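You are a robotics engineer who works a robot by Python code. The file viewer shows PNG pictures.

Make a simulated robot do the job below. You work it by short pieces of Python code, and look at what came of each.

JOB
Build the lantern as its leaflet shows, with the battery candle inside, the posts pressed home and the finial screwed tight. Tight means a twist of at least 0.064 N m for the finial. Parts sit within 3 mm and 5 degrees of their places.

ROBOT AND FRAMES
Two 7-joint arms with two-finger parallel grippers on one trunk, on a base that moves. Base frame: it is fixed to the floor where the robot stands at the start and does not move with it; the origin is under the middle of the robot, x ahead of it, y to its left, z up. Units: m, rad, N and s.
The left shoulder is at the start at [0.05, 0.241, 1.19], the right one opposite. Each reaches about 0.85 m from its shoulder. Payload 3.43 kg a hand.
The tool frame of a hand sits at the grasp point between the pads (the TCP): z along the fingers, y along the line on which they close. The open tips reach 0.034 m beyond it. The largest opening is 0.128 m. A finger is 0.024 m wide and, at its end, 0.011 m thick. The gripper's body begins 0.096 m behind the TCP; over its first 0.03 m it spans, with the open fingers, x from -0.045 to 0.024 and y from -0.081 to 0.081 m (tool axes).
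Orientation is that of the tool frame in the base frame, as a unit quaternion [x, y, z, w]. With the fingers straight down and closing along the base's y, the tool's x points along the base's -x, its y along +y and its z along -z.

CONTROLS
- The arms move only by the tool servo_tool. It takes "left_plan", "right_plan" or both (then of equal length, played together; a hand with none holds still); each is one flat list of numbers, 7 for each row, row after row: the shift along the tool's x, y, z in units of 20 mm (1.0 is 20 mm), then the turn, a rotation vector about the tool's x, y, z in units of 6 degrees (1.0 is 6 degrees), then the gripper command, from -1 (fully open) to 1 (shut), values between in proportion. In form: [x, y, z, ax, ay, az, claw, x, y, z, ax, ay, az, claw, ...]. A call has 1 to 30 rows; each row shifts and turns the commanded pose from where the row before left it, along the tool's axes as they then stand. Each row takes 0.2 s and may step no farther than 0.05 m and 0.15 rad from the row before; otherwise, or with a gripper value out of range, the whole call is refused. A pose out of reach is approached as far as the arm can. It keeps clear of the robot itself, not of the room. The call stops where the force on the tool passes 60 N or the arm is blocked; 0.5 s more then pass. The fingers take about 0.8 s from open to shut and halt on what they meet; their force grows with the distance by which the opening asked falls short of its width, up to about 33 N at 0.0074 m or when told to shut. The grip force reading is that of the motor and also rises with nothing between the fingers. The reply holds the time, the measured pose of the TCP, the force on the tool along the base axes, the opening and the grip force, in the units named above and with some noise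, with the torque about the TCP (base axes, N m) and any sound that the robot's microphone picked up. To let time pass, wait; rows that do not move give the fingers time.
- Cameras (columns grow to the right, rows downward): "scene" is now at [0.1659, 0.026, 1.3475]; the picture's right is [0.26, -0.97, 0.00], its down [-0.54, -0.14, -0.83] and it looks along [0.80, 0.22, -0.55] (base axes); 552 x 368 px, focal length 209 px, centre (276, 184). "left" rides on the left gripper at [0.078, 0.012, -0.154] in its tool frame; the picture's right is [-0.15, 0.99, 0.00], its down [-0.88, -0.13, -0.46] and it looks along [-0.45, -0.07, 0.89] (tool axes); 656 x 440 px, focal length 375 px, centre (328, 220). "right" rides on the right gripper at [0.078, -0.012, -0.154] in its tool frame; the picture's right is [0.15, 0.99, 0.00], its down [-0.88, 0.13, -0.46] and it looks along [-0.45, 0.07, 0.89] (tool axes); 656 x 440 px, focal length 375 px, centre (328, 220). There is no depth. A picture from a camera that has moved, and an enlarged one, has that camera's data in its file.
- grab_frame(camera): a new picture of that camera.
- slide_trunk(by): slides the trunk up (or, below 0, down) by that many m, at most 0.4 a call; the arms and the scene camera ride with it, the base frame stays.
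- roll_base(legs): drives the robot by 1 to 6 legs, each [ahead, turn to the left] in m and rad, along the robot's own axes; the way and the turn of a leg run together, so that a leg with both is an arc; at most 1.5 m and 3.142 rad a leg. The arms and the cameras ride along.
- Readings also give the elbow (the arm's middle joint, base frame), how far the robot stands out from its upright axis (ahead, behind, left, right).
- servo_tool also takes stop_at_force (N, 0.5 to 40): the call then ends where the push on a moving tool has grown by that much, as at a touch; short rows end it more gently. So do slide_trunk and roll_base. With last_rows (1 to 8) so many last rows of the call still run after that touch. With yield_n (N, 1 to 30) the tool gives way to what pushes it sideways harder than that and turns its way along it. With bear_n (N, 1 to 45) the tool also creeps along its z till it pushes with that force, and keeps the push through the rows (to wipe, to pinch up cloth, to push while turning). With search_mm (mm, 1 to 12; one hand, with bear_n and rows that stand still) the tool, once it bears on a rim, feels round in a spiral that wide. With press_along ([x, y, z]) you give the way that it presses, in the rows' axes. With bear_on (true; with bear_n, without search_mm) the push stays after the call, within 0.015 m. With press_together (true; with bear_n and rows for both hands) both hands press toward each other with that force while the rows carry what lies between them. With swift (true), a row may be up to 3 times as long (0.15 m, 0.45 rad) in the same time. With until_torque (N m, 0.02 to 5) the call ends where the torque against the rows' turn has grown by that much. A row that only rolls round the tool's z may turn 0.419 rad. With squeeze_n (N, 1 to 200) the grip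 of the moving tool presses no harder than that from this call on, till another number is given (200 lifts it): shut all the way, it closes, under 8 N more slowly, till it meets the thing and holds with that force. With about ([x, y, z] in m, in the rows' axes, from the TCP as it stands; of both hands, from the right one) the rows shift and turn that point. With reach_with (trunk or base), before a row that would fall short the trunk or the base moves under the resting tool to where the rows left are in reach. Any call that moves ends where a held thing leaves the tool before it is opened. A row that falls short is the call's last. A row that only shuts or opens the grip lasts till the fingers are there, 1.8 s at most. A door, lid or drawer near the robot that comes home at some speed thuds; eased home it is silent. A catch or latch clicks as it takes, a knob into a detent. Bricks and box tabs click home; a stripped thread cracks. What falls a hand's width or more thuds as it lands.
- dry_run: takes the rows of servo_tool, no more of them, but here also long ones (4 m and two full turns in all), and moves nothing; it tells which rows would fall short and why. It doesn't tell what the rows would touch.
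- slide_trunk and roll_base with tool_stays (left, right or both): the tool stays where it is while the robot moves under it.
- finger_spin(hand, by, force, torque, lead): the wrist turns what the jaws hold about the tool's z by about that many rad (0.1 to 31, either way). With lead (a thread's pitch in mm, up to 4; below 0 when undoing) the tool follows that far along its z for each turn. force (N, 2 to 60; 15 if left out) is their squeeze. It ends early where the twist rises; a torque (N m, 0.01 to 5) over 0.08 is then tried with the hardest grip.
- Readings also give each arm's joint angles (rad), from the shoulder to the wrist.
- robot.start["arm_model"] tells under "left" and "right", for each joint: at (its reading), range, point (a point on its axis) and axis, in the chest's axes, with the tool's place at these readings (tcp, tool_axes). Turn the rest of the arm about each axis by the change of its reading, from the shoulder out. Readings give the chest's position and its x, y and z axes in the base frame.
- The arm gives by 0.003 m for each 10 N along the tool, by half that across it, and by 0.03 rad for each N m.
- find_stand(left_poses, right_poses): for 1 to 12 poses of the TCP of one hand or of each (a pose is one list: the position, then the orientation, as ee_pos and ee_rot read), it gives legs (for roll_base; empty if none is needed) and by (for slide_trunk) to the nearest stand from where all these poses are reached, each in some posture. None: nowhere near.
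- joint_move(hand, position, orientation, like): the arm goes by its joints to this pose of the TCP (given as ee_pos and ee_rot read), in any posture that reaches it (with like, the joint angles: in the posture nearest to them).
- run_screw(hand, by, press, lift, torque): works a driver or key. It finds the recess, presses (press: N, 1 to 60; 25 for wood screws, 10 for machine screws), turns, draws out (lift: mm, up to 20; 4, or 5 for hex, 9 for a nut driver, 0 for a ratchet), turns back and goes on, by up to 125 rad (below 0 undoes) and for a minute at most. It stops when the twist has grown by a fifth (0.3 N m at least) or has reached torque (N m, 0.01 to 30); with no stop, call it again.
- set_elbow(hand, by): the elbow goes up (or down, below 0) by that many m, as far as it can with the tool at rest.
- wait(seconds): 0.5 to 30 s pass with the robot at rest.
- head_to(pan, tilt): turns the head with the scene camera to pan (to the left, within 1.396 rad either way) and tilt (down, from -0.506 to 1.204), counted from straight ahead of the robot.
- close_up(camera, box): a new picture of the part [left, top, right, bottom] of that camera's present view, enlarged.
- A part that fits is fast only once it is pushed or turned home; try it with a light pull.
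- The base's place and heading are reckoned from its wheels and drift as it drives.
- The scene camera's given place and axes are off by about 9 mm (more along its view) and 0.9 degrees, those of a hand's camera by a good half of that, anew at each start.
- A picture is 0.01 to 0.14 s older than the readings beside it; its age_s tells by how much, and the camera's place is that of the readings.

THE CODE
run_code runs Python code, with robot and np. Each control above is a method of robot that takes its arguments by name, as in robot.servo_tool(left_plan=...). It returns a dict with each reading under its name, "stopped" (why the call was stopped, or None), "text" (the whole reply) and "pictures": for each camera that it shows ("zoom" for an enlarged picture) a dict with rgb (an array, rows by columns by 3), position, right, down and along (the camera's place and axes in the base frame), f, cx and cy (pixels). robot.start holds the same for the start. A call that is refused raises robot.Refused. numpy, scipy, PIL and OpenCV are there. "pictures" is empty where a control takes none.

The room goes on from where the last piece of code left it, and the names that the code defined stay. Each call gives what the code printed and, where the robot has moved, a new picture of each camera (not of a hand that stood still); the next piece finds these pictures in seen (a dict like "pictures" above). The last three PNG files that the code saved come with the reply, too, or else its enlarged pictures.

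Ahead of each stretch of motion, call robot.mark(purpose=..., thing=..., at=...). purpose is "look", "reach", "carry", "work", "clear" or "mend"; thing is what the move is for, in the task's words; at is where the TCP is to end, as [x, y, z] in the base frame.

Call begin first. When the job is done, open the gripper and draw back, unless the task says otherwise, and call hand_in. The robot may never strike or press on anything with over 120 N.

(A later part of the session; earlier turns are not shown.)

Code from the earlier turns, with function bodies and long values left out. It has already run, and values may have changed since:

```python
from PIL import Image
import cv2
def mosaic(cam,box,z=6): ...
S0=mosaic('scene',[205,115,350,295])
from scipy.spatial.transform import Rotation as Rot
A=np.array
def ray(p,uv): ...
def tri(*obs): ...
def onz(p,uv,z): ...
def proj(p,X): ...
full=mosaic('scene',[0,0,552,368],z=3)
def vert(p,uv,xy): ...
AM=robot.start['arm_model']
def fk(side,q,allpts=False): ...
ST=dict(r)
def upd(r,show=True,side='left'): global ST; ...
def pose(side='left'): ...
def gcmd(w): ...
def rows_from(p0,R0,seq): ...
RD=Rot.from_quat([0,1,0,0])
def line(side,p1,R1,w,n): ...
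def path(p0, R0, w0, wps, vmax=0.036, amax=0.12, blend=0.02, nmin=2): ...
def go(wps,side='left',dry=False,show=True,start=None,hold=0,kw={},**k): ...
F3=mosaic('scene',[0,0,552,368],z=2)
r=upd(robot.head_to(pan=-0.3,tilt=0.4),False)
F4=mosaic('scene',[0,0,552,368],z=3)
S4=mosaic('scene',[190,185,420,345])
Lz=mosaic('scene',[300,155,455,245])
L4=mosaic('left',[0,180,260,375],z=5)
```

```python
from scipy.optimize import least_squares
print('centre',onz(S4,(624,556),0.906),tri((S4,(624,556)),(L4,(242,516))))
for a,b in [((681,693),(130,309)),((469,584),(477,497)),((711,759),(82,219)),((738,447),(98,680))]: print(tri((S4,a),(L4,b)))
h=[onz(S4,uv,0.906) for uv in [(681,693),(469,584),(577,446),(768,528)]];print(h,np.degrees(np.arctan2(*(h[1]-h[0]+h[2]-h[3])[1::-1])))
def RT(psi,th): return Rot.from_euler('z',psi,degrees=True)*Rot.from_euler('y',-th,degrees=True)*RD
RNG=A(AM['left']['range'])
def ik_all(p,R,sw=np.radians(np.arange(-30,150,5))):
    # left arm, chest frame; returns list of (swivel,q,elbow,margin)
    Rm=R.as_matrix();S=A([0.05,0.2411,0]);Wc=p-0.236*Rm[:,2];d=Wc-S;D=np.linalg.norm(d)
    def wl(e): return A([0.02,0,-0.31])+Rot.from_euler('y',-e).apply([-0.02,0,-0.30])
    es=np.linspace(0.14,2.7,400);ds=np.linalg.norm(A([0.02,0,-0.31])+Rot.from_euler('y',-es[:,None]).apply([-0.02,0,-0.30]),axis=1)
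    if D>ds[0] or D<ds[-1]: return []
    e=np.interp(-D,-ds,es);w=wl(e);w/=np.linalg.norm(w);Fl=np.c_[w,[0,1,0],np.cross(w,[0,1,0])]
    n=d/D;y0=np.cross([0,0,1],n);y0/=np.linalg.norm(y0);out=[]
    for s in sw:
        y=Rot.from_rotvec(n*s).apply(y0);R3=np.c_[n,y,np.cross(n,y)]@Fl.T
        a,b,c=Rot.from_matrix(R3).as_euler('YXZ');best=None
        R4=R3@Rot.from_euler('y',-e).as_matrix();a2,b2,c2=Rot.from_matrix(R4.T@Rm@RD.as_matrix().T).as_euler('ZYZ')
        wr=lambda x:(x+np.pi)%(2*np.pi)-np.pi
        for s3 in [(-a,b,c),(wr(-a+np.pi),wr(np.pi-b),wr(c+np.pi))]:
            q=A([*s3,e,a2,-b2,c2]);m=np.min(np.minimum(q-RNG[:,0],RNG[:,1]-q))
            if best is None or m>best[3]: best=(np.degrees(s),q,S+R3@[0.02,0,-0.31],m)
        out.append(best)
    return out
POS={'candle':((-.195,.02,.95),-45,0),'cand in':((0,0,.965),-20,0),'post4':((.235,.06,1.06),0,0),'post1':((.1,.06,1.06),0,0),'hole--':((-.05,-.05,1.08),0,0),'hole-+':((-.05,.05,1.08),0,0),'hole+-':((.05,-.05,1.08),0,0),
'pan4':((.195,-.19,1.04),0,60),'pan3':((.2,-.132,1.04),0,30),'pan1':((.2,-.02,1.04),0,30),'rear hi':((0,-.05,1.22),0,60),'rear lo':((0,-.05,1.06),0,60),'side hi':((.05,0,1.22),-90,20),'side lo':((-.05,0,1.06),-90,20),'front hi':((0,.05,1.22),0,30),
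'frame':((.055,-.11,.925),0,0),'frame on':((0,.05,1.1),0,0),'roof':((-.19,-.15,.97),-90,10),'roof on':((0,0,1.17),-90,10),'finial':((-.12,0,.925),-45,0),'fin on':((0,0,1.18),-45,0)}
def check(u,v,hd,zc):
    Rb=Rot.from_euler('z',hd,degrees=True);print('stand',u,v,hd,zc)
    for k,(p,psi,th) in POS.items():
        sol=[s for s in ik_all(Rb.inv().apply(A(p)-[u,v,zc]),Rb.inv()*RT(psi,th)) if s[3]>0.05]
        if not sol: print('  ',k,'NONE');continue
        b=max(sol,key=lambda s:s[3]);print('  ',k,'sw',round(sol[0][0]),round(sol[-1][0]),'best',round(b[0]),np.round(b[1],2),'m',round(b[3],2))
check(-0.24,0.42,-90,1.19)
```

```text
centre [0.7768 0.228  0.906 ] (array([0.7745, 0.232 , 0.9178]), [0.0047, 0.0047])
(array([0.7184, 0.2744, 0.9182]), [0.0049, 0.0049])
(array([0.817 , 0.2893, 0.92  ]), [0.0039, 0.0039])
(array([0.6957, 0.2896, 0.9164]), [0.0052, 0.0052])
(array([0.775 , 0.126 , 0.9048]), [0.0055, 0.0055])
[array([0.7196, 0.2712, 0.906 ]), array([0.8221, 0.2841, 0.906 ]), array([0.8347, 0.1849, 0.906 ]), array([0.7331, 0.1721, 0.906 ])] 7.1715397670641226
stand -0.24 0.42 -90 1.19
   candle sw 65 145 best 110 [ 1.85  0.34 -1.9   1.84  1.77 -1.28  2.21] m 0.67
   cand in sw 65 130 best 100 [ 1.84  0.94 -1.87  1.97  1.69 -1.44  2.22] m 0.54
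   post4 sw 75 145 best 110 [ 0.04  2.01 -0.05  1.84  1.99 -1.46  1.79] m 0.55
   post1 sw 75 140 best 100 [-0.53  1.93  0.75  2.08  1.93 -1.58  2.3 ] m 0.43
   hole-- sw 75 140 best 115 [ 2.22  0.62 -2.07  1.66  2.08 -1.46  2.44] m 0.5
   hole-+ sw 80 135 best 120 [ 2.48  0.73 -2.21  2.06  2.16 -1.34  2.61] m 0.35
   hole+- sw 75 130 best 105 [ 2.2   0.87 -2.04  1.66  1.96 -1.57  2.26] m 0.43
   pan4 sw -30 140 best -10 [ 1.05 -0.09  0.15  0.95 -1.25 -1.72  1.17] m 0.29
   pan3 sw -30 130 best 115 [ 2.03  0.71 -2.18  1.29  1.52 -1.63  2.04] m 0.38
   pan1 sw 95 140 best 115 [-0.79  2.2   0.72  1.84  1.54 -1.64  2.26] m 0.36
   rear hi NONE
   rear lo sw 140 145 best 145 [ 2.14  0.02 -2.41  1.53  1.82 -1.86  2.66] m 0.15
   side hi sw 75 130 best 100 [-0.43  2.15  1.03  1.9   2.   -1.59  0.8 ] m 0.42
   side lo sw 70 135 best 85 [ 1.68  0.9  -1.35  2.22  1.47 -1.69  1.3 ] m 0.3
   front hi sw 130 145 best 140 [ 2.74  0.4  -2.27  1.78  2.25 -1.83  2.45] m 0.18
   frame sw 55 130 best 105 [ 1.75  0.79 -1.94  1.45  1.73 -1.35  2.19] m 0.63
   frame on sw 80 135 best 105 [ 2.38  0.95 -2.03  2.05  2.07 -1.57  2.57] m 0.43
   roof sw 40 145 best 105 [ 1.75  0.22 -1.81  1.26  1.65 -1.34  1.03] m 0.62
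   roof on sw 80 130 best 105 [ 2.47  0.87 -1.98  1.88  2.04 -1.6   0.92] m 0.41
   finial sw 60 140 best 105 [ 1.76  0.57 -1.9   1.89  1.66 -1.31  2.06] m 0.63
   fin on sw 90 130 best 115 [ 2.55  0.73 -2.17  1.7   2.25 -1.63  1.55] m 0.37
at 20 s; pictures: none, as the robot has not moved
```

```python
es=np.linspace(0.14,2.7,400);ds=np.linalg.norm(A([0.02,0,-0.31])+Rot.from_euler('y',-es[:,None]).apply([-0.02,0,-0.30]),axis=1)
wr=lambda x:(x+np.pi)%(2*np.pi)-np.pi
def ikb(p,R,br,sw=np.radians(np.arange(-30,150,5))):
    Rm=R.as_matrix();S=A([0.05,0.2411,0]);Wc=p-0.236*Rm[:,2];d=Wc-S;D=np.linalg.norm(d)
    if D>ds[0] or D<ds[-1]: return None
    e=np.interp(-D,-ds,es);Re=Rot.from_euler('y',-e).as_matrix();w=A([0.02,0,-0.31])+Re@[-0.02,0,-0.30];w/=np.linalg.norm(w);Fl=np.c_[w,[0,1,0],np.cross(w,[0,1,0])]
    n=d/D;y0=np.cross([0,0,1],n);y0/=np.linalg.norm(y0)
    R3=Rot.from_rotvec(sw[:,None]*n).as_matrix()@(np.c_[n,y0,np.cross(n,y0)]@Fl.T)
    a,b,c=Rot.from_matrix(R3).as_euler('YXZ').T
    a2,b2,c2=Rot.from_matrix((R3@Re).transpose(0,2,1)@Rm@RD.as_matrix().T).as_euler('ZYZ').T
    s3=(-a,b,c) if br=='A' else (wr(-a+np.pi),wr(np.pi-b),wr(c+np.pi))
    q=np.stack([*s3,np.full(len(sw),e),a2,-b2,c2],1);m=np.minimum(q-RNG[:,0],RNG[:,1]-q).min(1)
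    return np.degrees(sw),q,S+R3@[0.02,0,-0.31],m
POS.update({'rear hi':((0,-.05,1.215),180,62),'rear lo':((0,-.05,1.06),180,62),'pan4':((.195,-.19,1.04),0,62),'front hi':((0,.05,1.21),0,0),'pan3':((.2,-.132,1.04),0,15),'pan1':((.2,-.02,1.04),0,0),'side hi':((.05,0,1.21),-90,15),'side lo':((-.05,0,1.06),-90,15)})
def check(u,v,hd,zc,br,verb=False):
    Rb=Rot.from_euler('z',hd,degrees=True);res=[]
    for k,(p,psi,th) in POS.items():
        s=ikb(Rb.inv().apply(A(p)-[u,v,zc]),Rb.inv()*RT(psi,th),br)
        if s is None: res.append((-9,k));continue
        i=s[3].argmax();res.append((round(float(s[3][i]),2),k));ok=s[0][s[3]>0.03]
        if verb: print('  ',k,(round(ok.min()),round(ok.max())) if len(ok) else None,np.round(s[1][i],2),round(s[3][i],2),np.round(Rb.apply(s[2][i])+[u,v,zc],2))
    print((u,v,hd,zc,br),sorted(res)[:4])
for br in 'AB':
    for u,v,hd in [(-.24,.42,-90),(-.24,.46,-90),(-.24,.46,-75),(-.24,.46,-105),(-.3,.46,-90),(-.18,.46,-90),(-.26,.46,-120)]:
        check(u,v,hd,1.21,br)
check(-.24,.45,-90,1.21,'A',True)
```

```text
(-0.24, 0.42, -90, 1.21, 'A') [(0.17, 'post4'), (0.3, 'pan4'), (0.31, 'front hi'), (0.34, 'hole-+')]
(-0.24, 0.46, -90, 1.21, 'A') [(0.31, 'post4'), (0.35, 'front hi'), (0.36, 'pan4'), (0.38, 'post1')]
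(-0.24, 0.46, -75, 1.21, 'A') [(-9, 'pan3'), (-9, 'pan4'), (-9, 'roof'), (0.35, 'rear hi')]
(-0.24, 0.46, -105, 1.21, 'A') [(0.03, 'post4'), (0.09, 'post1'), (0.14, 'front hi'), (0.14, 'pan1')]
(-0.3, 0.46, -90, 1.21, 'A') [(0.24, 'post4'), (0.3, 'front hi'), (0.31, 'rear hi'), (0.34, 'fin on')]
(-0.18, 0.46, -90, 1.21, 'A') [(0.29, 'pan4'), (0.31, 'post4'), (0.35, 'hole-+'), (0.35, 'roof')]
(-0.26, 0.46, -120, 1.21, 'A') [(-0.41, 'front hi'), (-0.27, 'fin on'), (-0.25, 'side hi'), (-0.16, 'roof on')]
(-0.24, 0.42, -90, 1.21, 'B') [(-0.34, 'roof'), (-0.25, 'pan4'), (-0.24, 'candle'), (-0.11, 'finial')]
(-0.24, 0.46, -90, 1.21, 'B') [(-0.43, 'roof'), (-0.4, 'pan4'), (-0.26, 'candle'), (-0.15, 'finial')]
(-0.24, 0.46, -75, 1.21, 'B') [(-9, 'pan3'), (-9, 'pan4'), (-9, 'roof'), (-1.94, 'candle')]
(-0.24, 0.46, -105, 1.21, 'B') [(-0.07, 'roof'), (-0.03, 'pan4'), (0.01, 'candle'), (0.12, 'rear lo')]
(-0.3, 0.46, -90, 1.21, 'B') [(-0.37, 'pan4'), (-0.29, 'roof'), (-0.12, 'candle'), (-0.04, 'finial')]
(-0.18, 0.46, -90, 1.21, 'B') [(-2.13, 'roof'), (-0.52, 'pan4'), (-0.41, 'candle'), (-0.25, 'finial')]
(-0.26, 0.46, -120, 1.21, 'B') [(0.08, 'side lo'), (0.15, 'hole-+'), (0.22, 'frame on'), (0.22, 'post4')]
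   candle (60, 145) [ 1.74  0.34 -1.84  1.72  1.7  -1.33  2.13] 0.67 [0.09 0.1  1.25]
   cand in (60, 130) [ 1.76  0.88 -1.85  1.85  1.66 -1.42  2.16] 0.59 [0.23 0.19 1.25]
   post4 (70, 90) [ 2.12  1.44 -1.91  1.75  1.68 -1.77  1.88] 0.24 [0.31 0.35 1.24]
   post1 (75, 105) [ 2.2   1.22 -2.02  2.    1.82 -1.62  2.3 ] 0.39 [0.29 0.3  1.28]
   hole-- (75, 140) [ 2.07  0.6  -1.96  1.54  1.98 -1.5   2.41] 0.51 [0.16 0.16 1.33]
   hole-+ (75, 135) [ 2.31  0.74 -2.11  1.98  2.06 -1.38  2.61] 0.39 [0.2  0.21 1.36]
   hole+- (75, 130) [ 2.09  0.82 -2.    1.54  1.92 -1.55  2.22] 0.45 [0.22 0.2  1.31]
   pan4 (-30, 140) [ 1.17 -0.05  0.07  0.62 -1.18 -1.67  1.38] 0.34 [-0.01  0.11  1.11]
   pan3 (-30, 130) [ 1.91  0.71 -2.06  1.01  1.67 -1.56  1.81] 0.45 [0.19 0.16 1.28]
   pan1 (65, 110) [ 2.12  1.14 -2.11  1.52  1.79 -1.55  1.89] 0.45 [0.28 0.27 1.28]
   rear hi (25, 95) [ 1.45  1.   -0.98  1.31  2.4  -1.59 -1.07] 0.42 [0.25 0.22 1.2 ]
   rear lo (20, 100) [ 1.02  1.02 -0.86  1.37  2.3  -1.45 -1.32] 0.56 [0.26 0.24 1.13]
   side hi (75, 120) [ 2.5   0.95 -2.02  1.8   1.96 -1.61  0.76] 0.4 [0.24 0.28 1.36]
   side lo (65, 135) [ 1.87  0.85 -1.65  2.05  1.56 -1.51  1.2 ] 0.47 [0.22 0.19 1.27]
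   front hi (90, 130) [ 2.61  0.75 -2.19  1.75  2.29 -1.65  2.36] 0.35 [0.2  0.27 1.41]
   frame (40, 135) [ 1.67  0.7  -1.9   1.27  1.72 -1.34  2.11] 0.66 [0.19 0.15 1.23]
   frame on (75, 125) [ 2.27  0.91 -2.    1.96  2.   -1.55  2.53] 0.46 [0.23 0.24 1.33]
   roof (-5, 145) [ 1.6   0.17 -1.66  1.08  1.5  -1.41  0.92] 0.57 [0.03 0.09 1.22]
   roof on (75, 130) [ 2.46  0.81 -2.09  1.81  2.03 -1.5   0.86] 0.48 [0.21 0.25 1.38]
   finial (55, 145) [ 1.71  0.53 -1.9   1.75  1.64 -1.29  1.98] 0.66 [0.14 0.12 1.24]
   fin on (85, 135) [ 2.45  0.7  -2.15  1.62  2.2  -1.61  1.52] 0.4 [0.19 0.23 1.39]
(-0.24, 0.45, -90, 1.21, 'A') [(0.24, 'post4'), (0.34, 'pan4'), (0.35, 'front hi'), (0.39, 'hole-+')]
at 20 s; pictures: none, as the robot has not moved
```

```python
def chest():
    return A(ST['chest position']),Rot.from_matrix(A(ST['chest axes']).T)
pc,Rc=chest();print(pc,Rc.as_euler('zyx',degrees=True),ST['robot x, y, heading'])
pl=A([0.362,0.134,1.14-pc[2]]);Rl=RT(29,0)
s=ikb(pl,Rl,'A');i=s[3].argmax();print(s[0][i],s[1][i],s[3][i])
i=np.abs(s[0]-100).argmin();like=s[1][i];print(like,s[3][i],fk('left',like)[0])
pw=pc+Rc.apply(pl);Rw=Rc*Rl
robot.mark(purpose='reach',thing='battery candle',at=pw.tolist())
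try:
    r=upd(robot.joint_move(hand='left',position=pw.tolist(),orientation=Rw.as_quat().tolist(),like=like.tolist()))
    print(r['stands out'],r['chest position'])
except robot.Refused as e: print(e)
```

```text
[0.4254 0.7139 1.1905] [-34.1795   0.      -0.    ] [0.4246, 0.7166, -0.596]
119.99999999999999 [ 2.4578  0.5995 -1.9887  1.9378  2.2808 -1.4748  1.6518] 0.5092271744019272
[ 2.1153  0.6602 -1.5803  1.9378  2.0921 -1.7134  1.8197] 0.29377769646953134 [ 0.362   0.134  -0.0504]
it found no way there; nothing moved
at 20 s; pictures: scene
```

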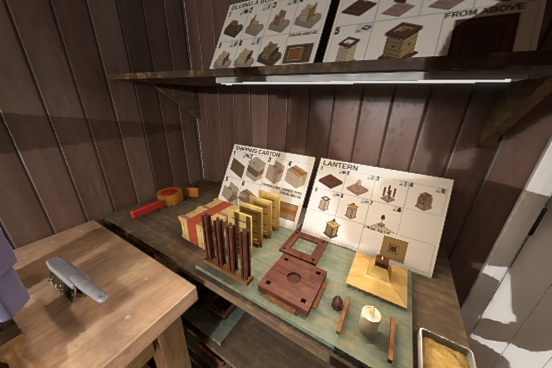

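```python
qa=A(ST['left_joint angles'])
def sweep(qa,qb,verb=False):
    T=A([fk('left',qa+(qb-qa)*s)[0] for s in np.linspace(0,1,21)]);a,b=T[0],T[-1]
    t=np.clip((T-a)@(b-a)/((b-a)@(b-a)),0,1);dev=np.linalg.norm(T-a-t[:,None]*(b-a),axis=1).max()
    if verb: print(T[::2])
    return round(dev,3),round(min(a[2],b[2])-T[:,2].min(),3)
print(sweep(qa,like,True))
for pl_ in [(0.362,0.134,-0.05),(0.36,0.2,-0.07),(0.36,0.28,-0.07),(0.32,0.35,-0.07)]:
    s=ikb(A(pl_),Rl,'A')
    for sw_ in (80,90,100,110,120):
        i=np.abs(s[0]-sw_).argmin();print(pl_,sw_,np.round(s[1][i],2),round(s[3][i],2),sweep(qa,s[1][i]))
```

```text
[[ 0.3732  0.2334  0.0181]
 [ 0.3654  0.3087  0.0326]
 [ 0.3506  0.3614  0.026 ]
 [ 0.3421  0.3847  0.0034]
 [ 0.3457  0.3772 -0.0234]
 [ 0.358   0.343  -0.0433]
 [ 0.3705  0.2909 -0.0516]
 [ 0.3754  0.2326 -0.0512]
 [ 0.3715  0.1804 -0.0488]
 [ 0.3642  0.1452 -0.0493]
 [ 0.362   0.134  -0.0504]]
(np.float64(0.157), np.float64(0.002))
(0.362, 0.134, -0.05) 80 [ 1.77  0.6  -1.17  1.94  1.94 -1.98  1.95] 0.03 (np.float64(0.168), np.float64(0.021))
(0.362, 0.134, -0.05) 90 [ 1.94  0.65 -1.37  1.94  2.01 -1.84  1.89] 0.16 (np.float64(0.163), np.float64(0.012))
(0.362, 0.134, -0.05) 100 [ 2.12  0.66 -1.58  1.94  2.09 -1.71  1.82] 0.29 (np.float64(0.157), np.float64(0.002))
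(0.362, 0.134, -0.05) 110 [ 2.29  0.64 -1.79  1.94  2.18 -1.59  1.74] 0.42 (np.float64(0.151), np.float64(0.0))
(0.362, 0.134, -0.05) 120 [ 2.46  0.6  -1.99  1.94  2.28 -1.48  1.65] 0.51 (np.float64(0.145), np.float64(0.0))
(0.36, 0.2, -0.07) 80 [ 1.76  0.84 -1.21  2.04  1.93 -1.95  1.79] 0.06 (np.float64(0.175), np.float64(0.012))
(0.36, 0.2, -0.07) 90 [ 1.98  0.88 -1.47  2.04  2.   -1.81  1.73] 0.2 (np.float64(0.171), np.float64(0.006))
(0.36, 0.2, -0.07) 100 [ 2.21  0.87 -1.74  2.04  2.08 -1.67  1.66] 0.33 (np.float64(0.165), np.float64(0.002))
(0.36, 0.2, -0.07) 110 [ 2.42  0.83 -2.    2.04  2.16 -1.55  1.59] 0.46 (np.float64(0.159), np.float64(0.002))
(0.36, 0.2, -0.07) 120 [ 2.6   0.75 -2.22  2.04  2.26 -1.42  1.5 ] 0.34 (np.float64(0.152), np.float64(0.003))
(0.36, 0.28, -0.07) 80 [ 1.85  1.09 -1.32  2.04  1.93 -1.95  1.54] 0.06 (np.float64(0.15), np.float64(0.011))
(0.36, 0.28, -0.07) 90 [ 2.17  1.1  -1.7   2.04  2.   -1.81  1.48] 0.2 (np.float64(0.151), np.float64(0.01))
(0.36, 0.28, -0.07) 100 [ 2.47  1.06 -2.06  2.04  2.08 -1.67  1.41] 0.33 (np.float64(0.148), np.float64(0.01))
(0.36, 0.28, -0.07) 110 [ 2.69  0.97 -2.34  2.04  2.16 -1.55  1.33] 0.22 (np.float64(0.142), np.float64(0.01))
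(0.36, 0.28, -0.07) 120 [ 2.85  0.86 -2.56  2.04  2.26 -1.42  1.24] 0.01 (np.float64(0.134), np.float64(0.013))
(0.32, 0.35, -0.07) 80 [ 2.22  1.36 -1.67  2.11  1.98 -1.95  1.33] 0.06 (np.float64(0.108), np.float64(0.009))
(0.32, 0.35, -0.07) 90 [ 2.79  1.3  -2.32  2.11  2.04 -1.81  1.26] 0.18 (np.float64(0.111), np.float64(0.013))
(0.32, 0.35, -0.07) 100 [ 3.06  1.18 -2.67  2.11  2.11 -1.67  1.19] -0.11 (np.float64(0.106), np.float64(0.014))
(0.32, 0.35, -0.07) 110 [-3.1   1.04 -2.87  2.11  2.19 -1.54  1.1 ] -1.95 (np.float64(0.566), np.float64(0.202))
(0.32, 0.35, -0.07) 120 [-3.05  0.89 -3.    2.11  2.28 -1.42  1.01] -1.89 (np.float64(0.58), np.float64(0.208))
at 20 s; pictures: none, as the robot has not moved
```

```python
done=False
for pl_,yaw in [((0.37,0.14,-0.05),29),((0.38,0.2,-0.05),29),((0.38,0.26,-0.05),29)]:
    s=ikb(A(pl_),RT(yaw,0),'A')
    for sw_ in (115,105,90):
        i=np.abs(s[0]-sw_).argmin();pw=pc+Rc.apply(pl_);Rw=Rc*RT(yaw,0)
        robot.mark(purpose='reach',thing='battery candle',at=pw.tolist())
        try:
            r=upd(robot.joint_move(hand='left',position=pw.tolist(),orientation=Rw.as_quat().tolist(),like=s[1][i].tolist()));done=True;print(pl_,sw_);break
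        except robot.Refused as e: print(pl_,sw_,e)
    if done: break
```

```text
(0.37, 0.14, -0.05) 115 it found no way there; nothing moved
(0.37, 0.14, -0.05) 105 it found no way there; nothing moved
t 24.9 stop None pos [0.8104 0.6212 1.1409] F [-0.3, -0.5, 0.6] M [-0.01, -0.01, -0.01] w 0.1278 gf 0.0
  q [1.923, 0.648, -1.358, 1.909, 1.993, -1.868, 1.859] elbow [0.8981, 0.8938, 1.2838]
(0.37, 0.14, -0.05) 90
at 25 s; pictures: scene, left
```

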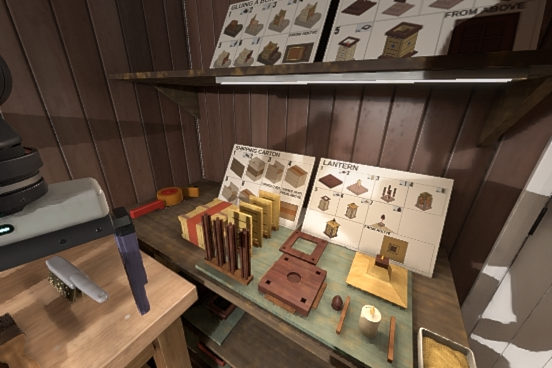

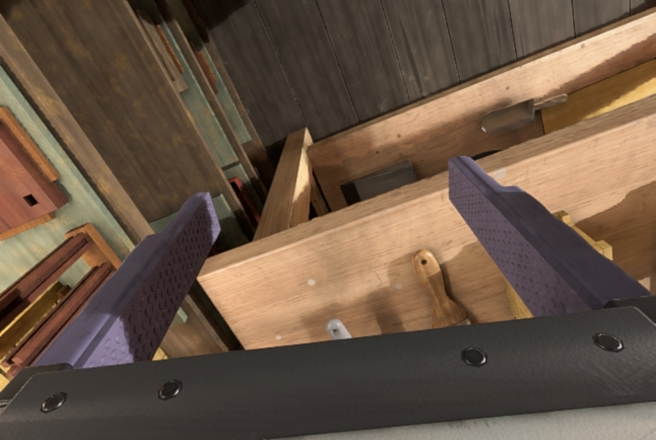

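```python
robot.mark(purpose='reach',thing='battery candle',at=[0.675,0.29,1.14])
r=upd(robot.roll_base(legs=[[0.10,-0.80]]))
print(r['robot x, y, heading'],r['stands out'],r['right_wrist_force'],r['right_ee_pos'])
F5=mosaic('scene',[0,0,552,368],z=3)
Image.fromarray(F5['rgb']).save('a.png')
robot.mark(purpose='look',thing='lantern base',at=r['left_ee_pos'])
r=upd(robot.head_to(pan=0.52,tilt=0.5),False)
F6=mosaic('scene',[0,0,552,368],z=3)
Image.fromarray(F6['rgb']).save('b.png')
L6=mosaic('left',[0,0,656,440],z=3);L6['tool']=pose()
Image.fromarray(L6['rgb']).save('c.png')
```

```text
t 27.5 stop None pos [0.6744 0.2918 1.1398] F [0.5, 0.6, -0.1] M [0.01, 0.03, -0.03] w 0.1278 gf 0.1
  q [1.922, 0.649, -1.358, 1.909, 1.991, -1.868, 1.857] elbow [0.9322, 0.4142, 1.2817]
[0.4795, 0.6327, -1.407] [0.423, 0.28, 0.476, 0.337] [0.4, -0.4, 0.2] [0.323, 0.3957, 0.5495]
at 29 s; pictures: scene, right, left, a.png, b.png, c.png
```

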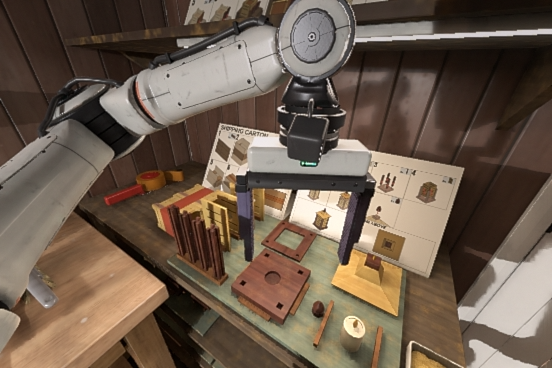

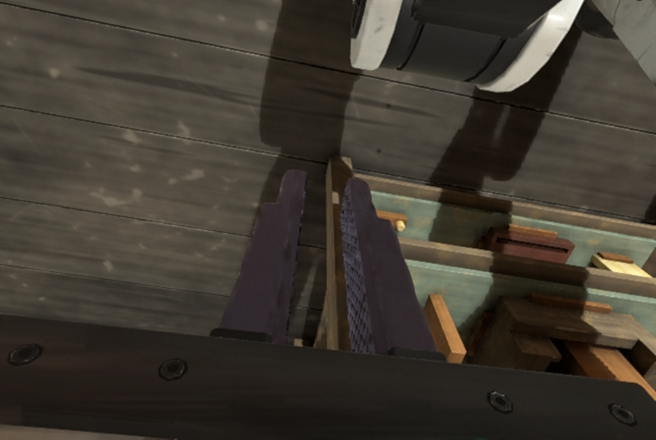

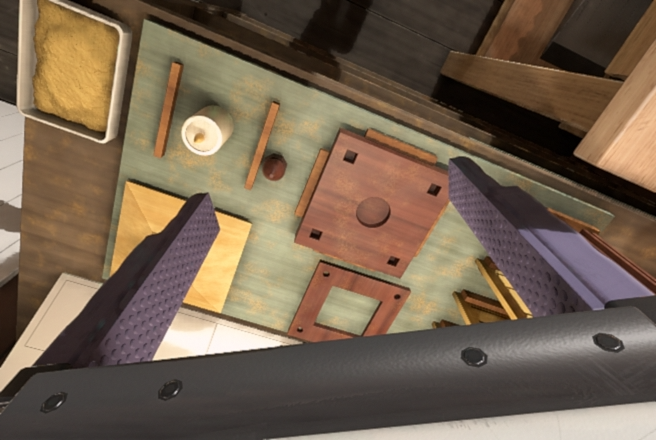

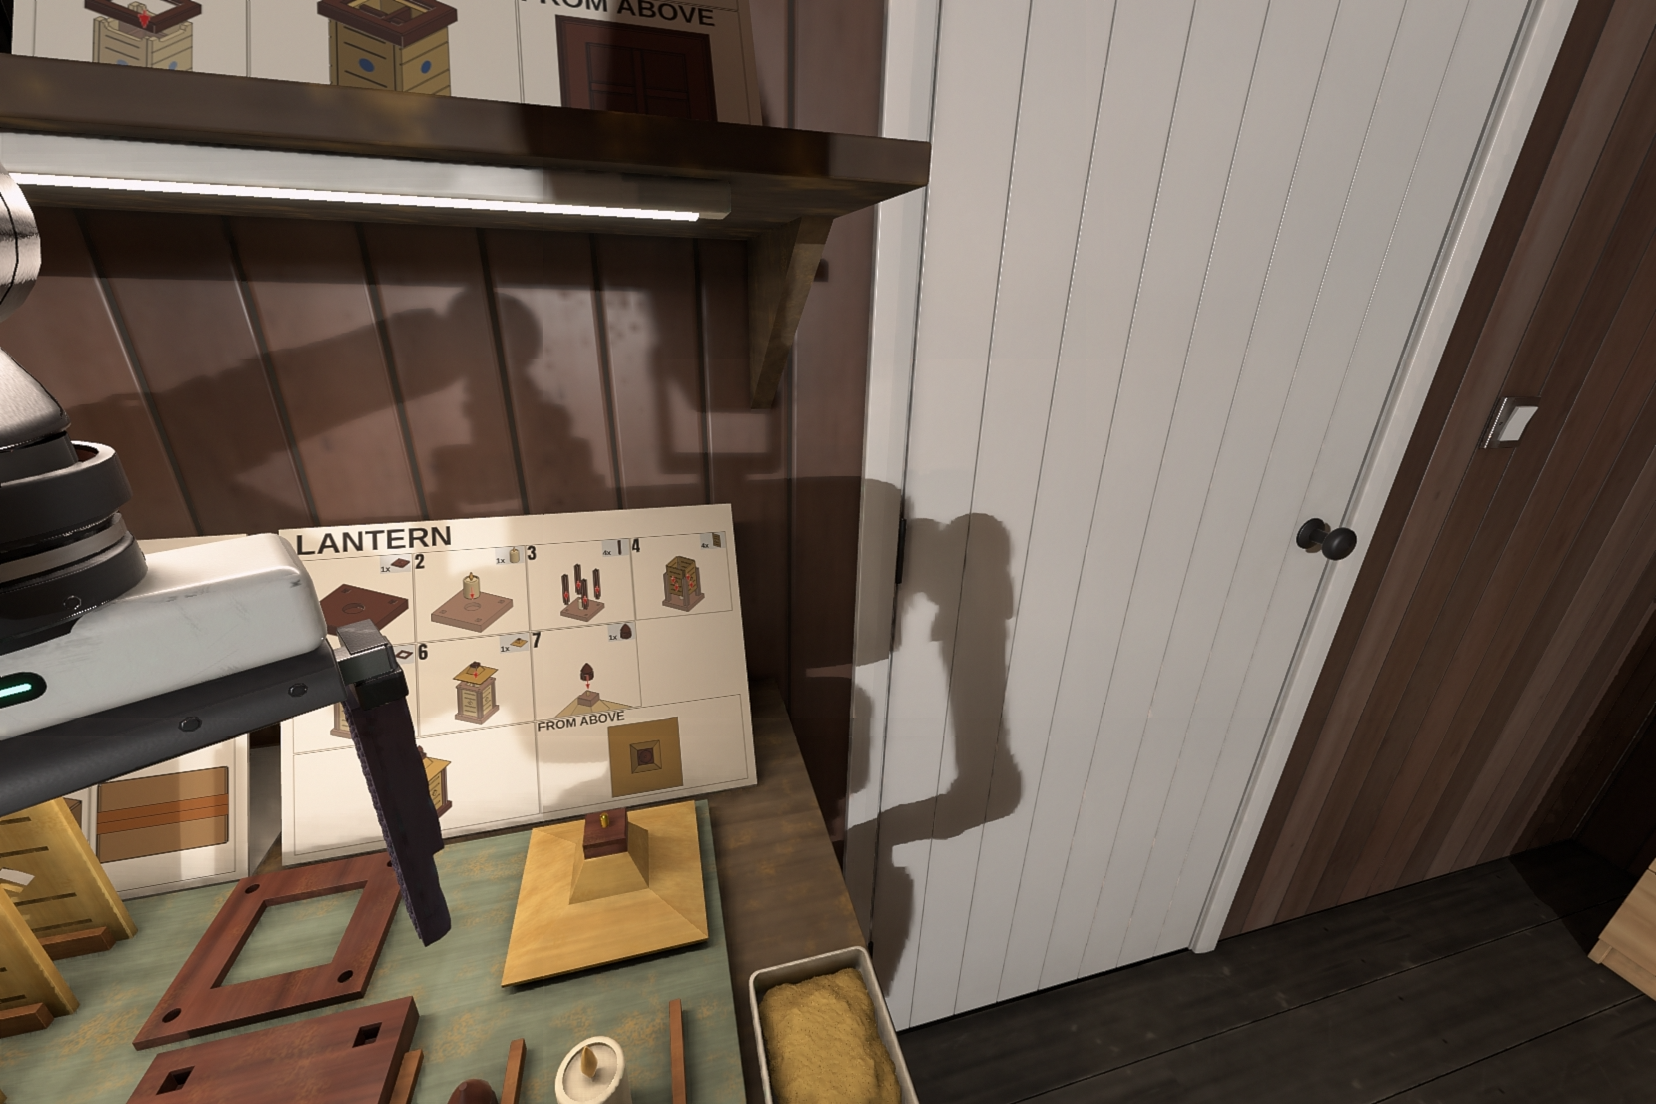

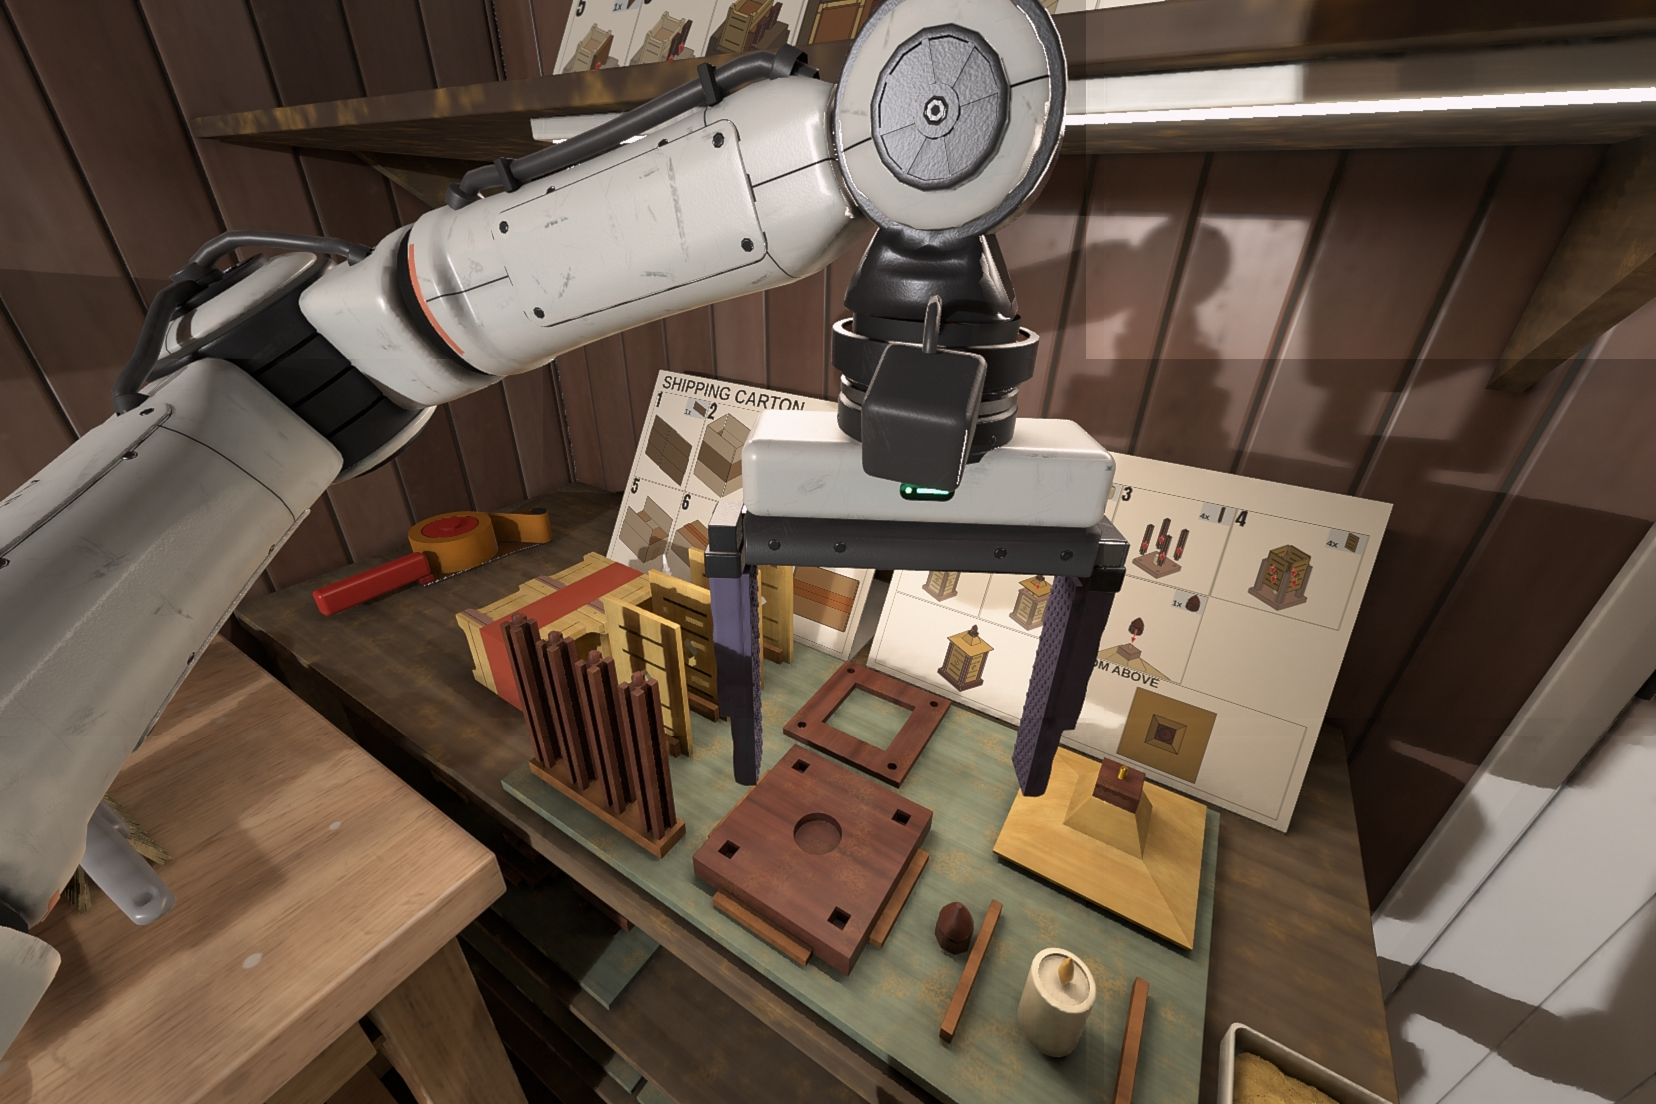

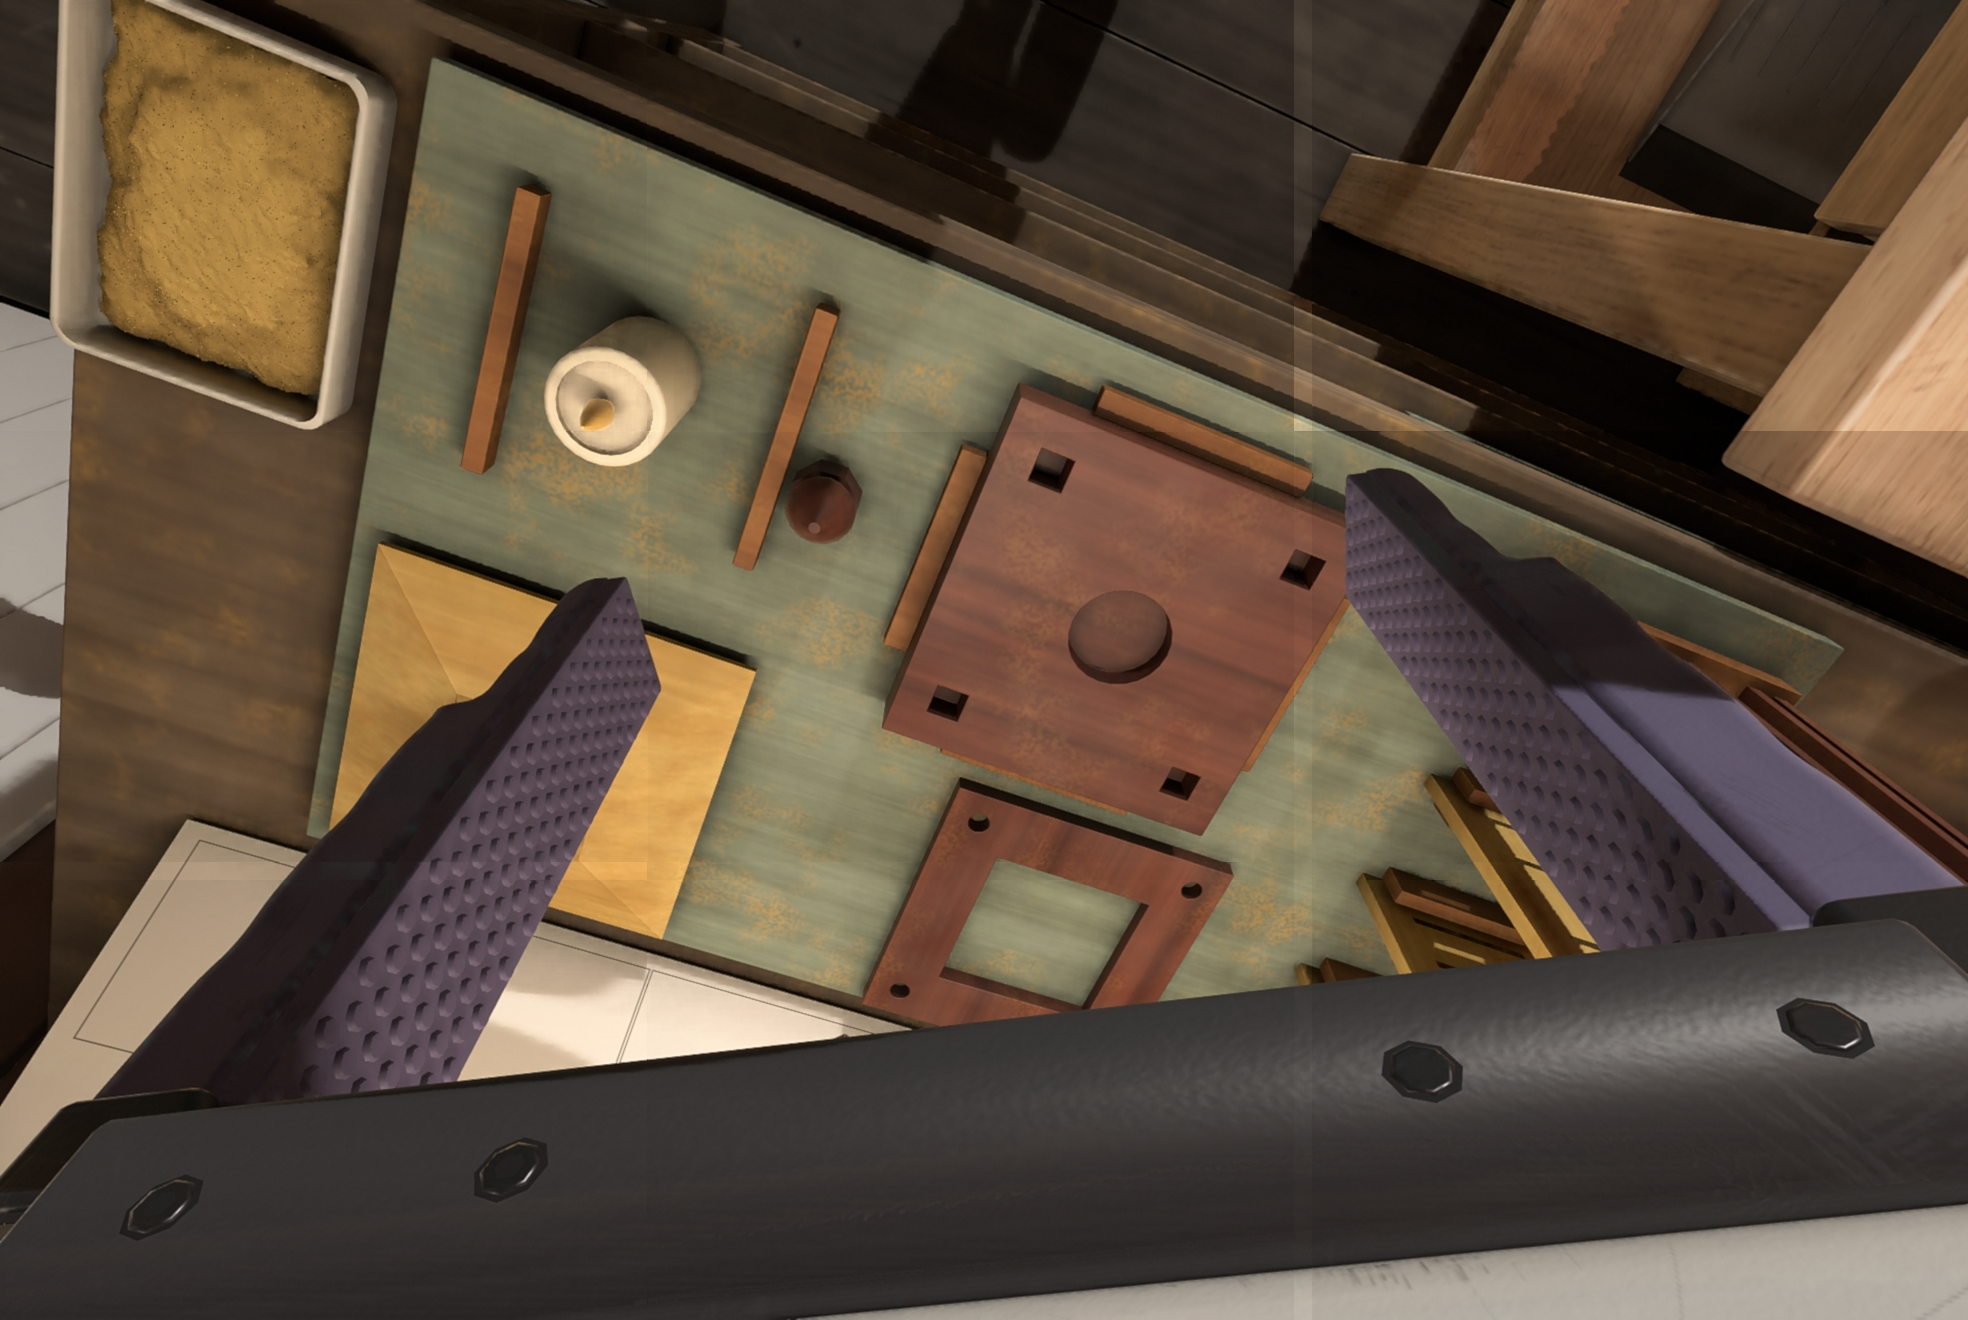

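```python
S6=mosaic('scene',[160,175,410,365]);S6['tool']=pose()
Image.fromarray(S6['rgb']).save('a.png')
p,R=pose()
for sx in (1,-1):
    for sy in (-1,1):
        X=p+R.apply([sx*0.012,sy*0.0639,0.034]);print(sx,sy,proj(L6,X),proj(S6,X))
camR=lambda v:A([v['right'],v['down'],v['along']]).T
print(R.inv().apply(A(L6['position'])-p),R.as_matrix().T@camR(L6))
print(L6['position'],L6['right'],ST['left_ee_rot'],L6['f'],S6['f'])
def crops(v,pts,h=24,s=6,name='b.png',cols=6):
    tiles=[]
    for (x,y) in pts:
        M=A([[s,0,h*s-x*s+(s-1)/2],[0,s,h*s-y*s+(s-1)/2]],float)
        t=cv2.warpAffine(v['rgb'],M,(2*h*s,2*h*s),flags=cv2.INTER_CUBIC)
        t=(255*(t/255.)**0.6).astype(np.uint8)
        c=h*s
        for d in [(1,0),(-1,0),(0,1),(0,-1)]: cv2.line(t,(c+d[0]*6,c+d[1]*6),(c+d[0]*30,c+d[1]*30),(0,255,0),1)
        cv2.putText(t,'%.1f,%.1f'%(x,y),(3,14),0,0.5,(255,255,0),1);tiles.append(t)
    while len(tiles)%cols: tiles.append(np.zeros_like(tiles[0]))
    Image.fromarray(np.vstack([np.hstack(tiles[i:i+cols]) for i in range(0,len(tiles),cols)])).save(name)
crops(L6,[(626,577),(661,688),(1347,476),(1347,594),(1022,395),(883,727),(1202,834),(1053,470),(1303,569),(1180,783),(947,703),(432,57)])
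```

```text
1 -1 [630.2615 557.5866] [1067.9859  528.0007]
1 1 [1348.1125  454.9346] [549.3437 520.521 ]
-1 -1 [667.0332 674.2054] [1045.5742  453.7122]
-1 1 [1348.5104  581.9534] [560.0123 447.0303]
[ 0.0776  0.0105 -0.1547] [[-0.1488 -0.8802 -0.4507]
 [ 0.9888 -0.1321 -0.0683]
 [ 0.0006 -0.4559  0.89  ]]
[0.6336 0.3589 1.2942] [0.8695 0.4938 0.0033] [0.437, 0.899, 0.001, 0.002] 1125.6 1252.1999999999998
at 29 s; pictures: a.png, b.png
```

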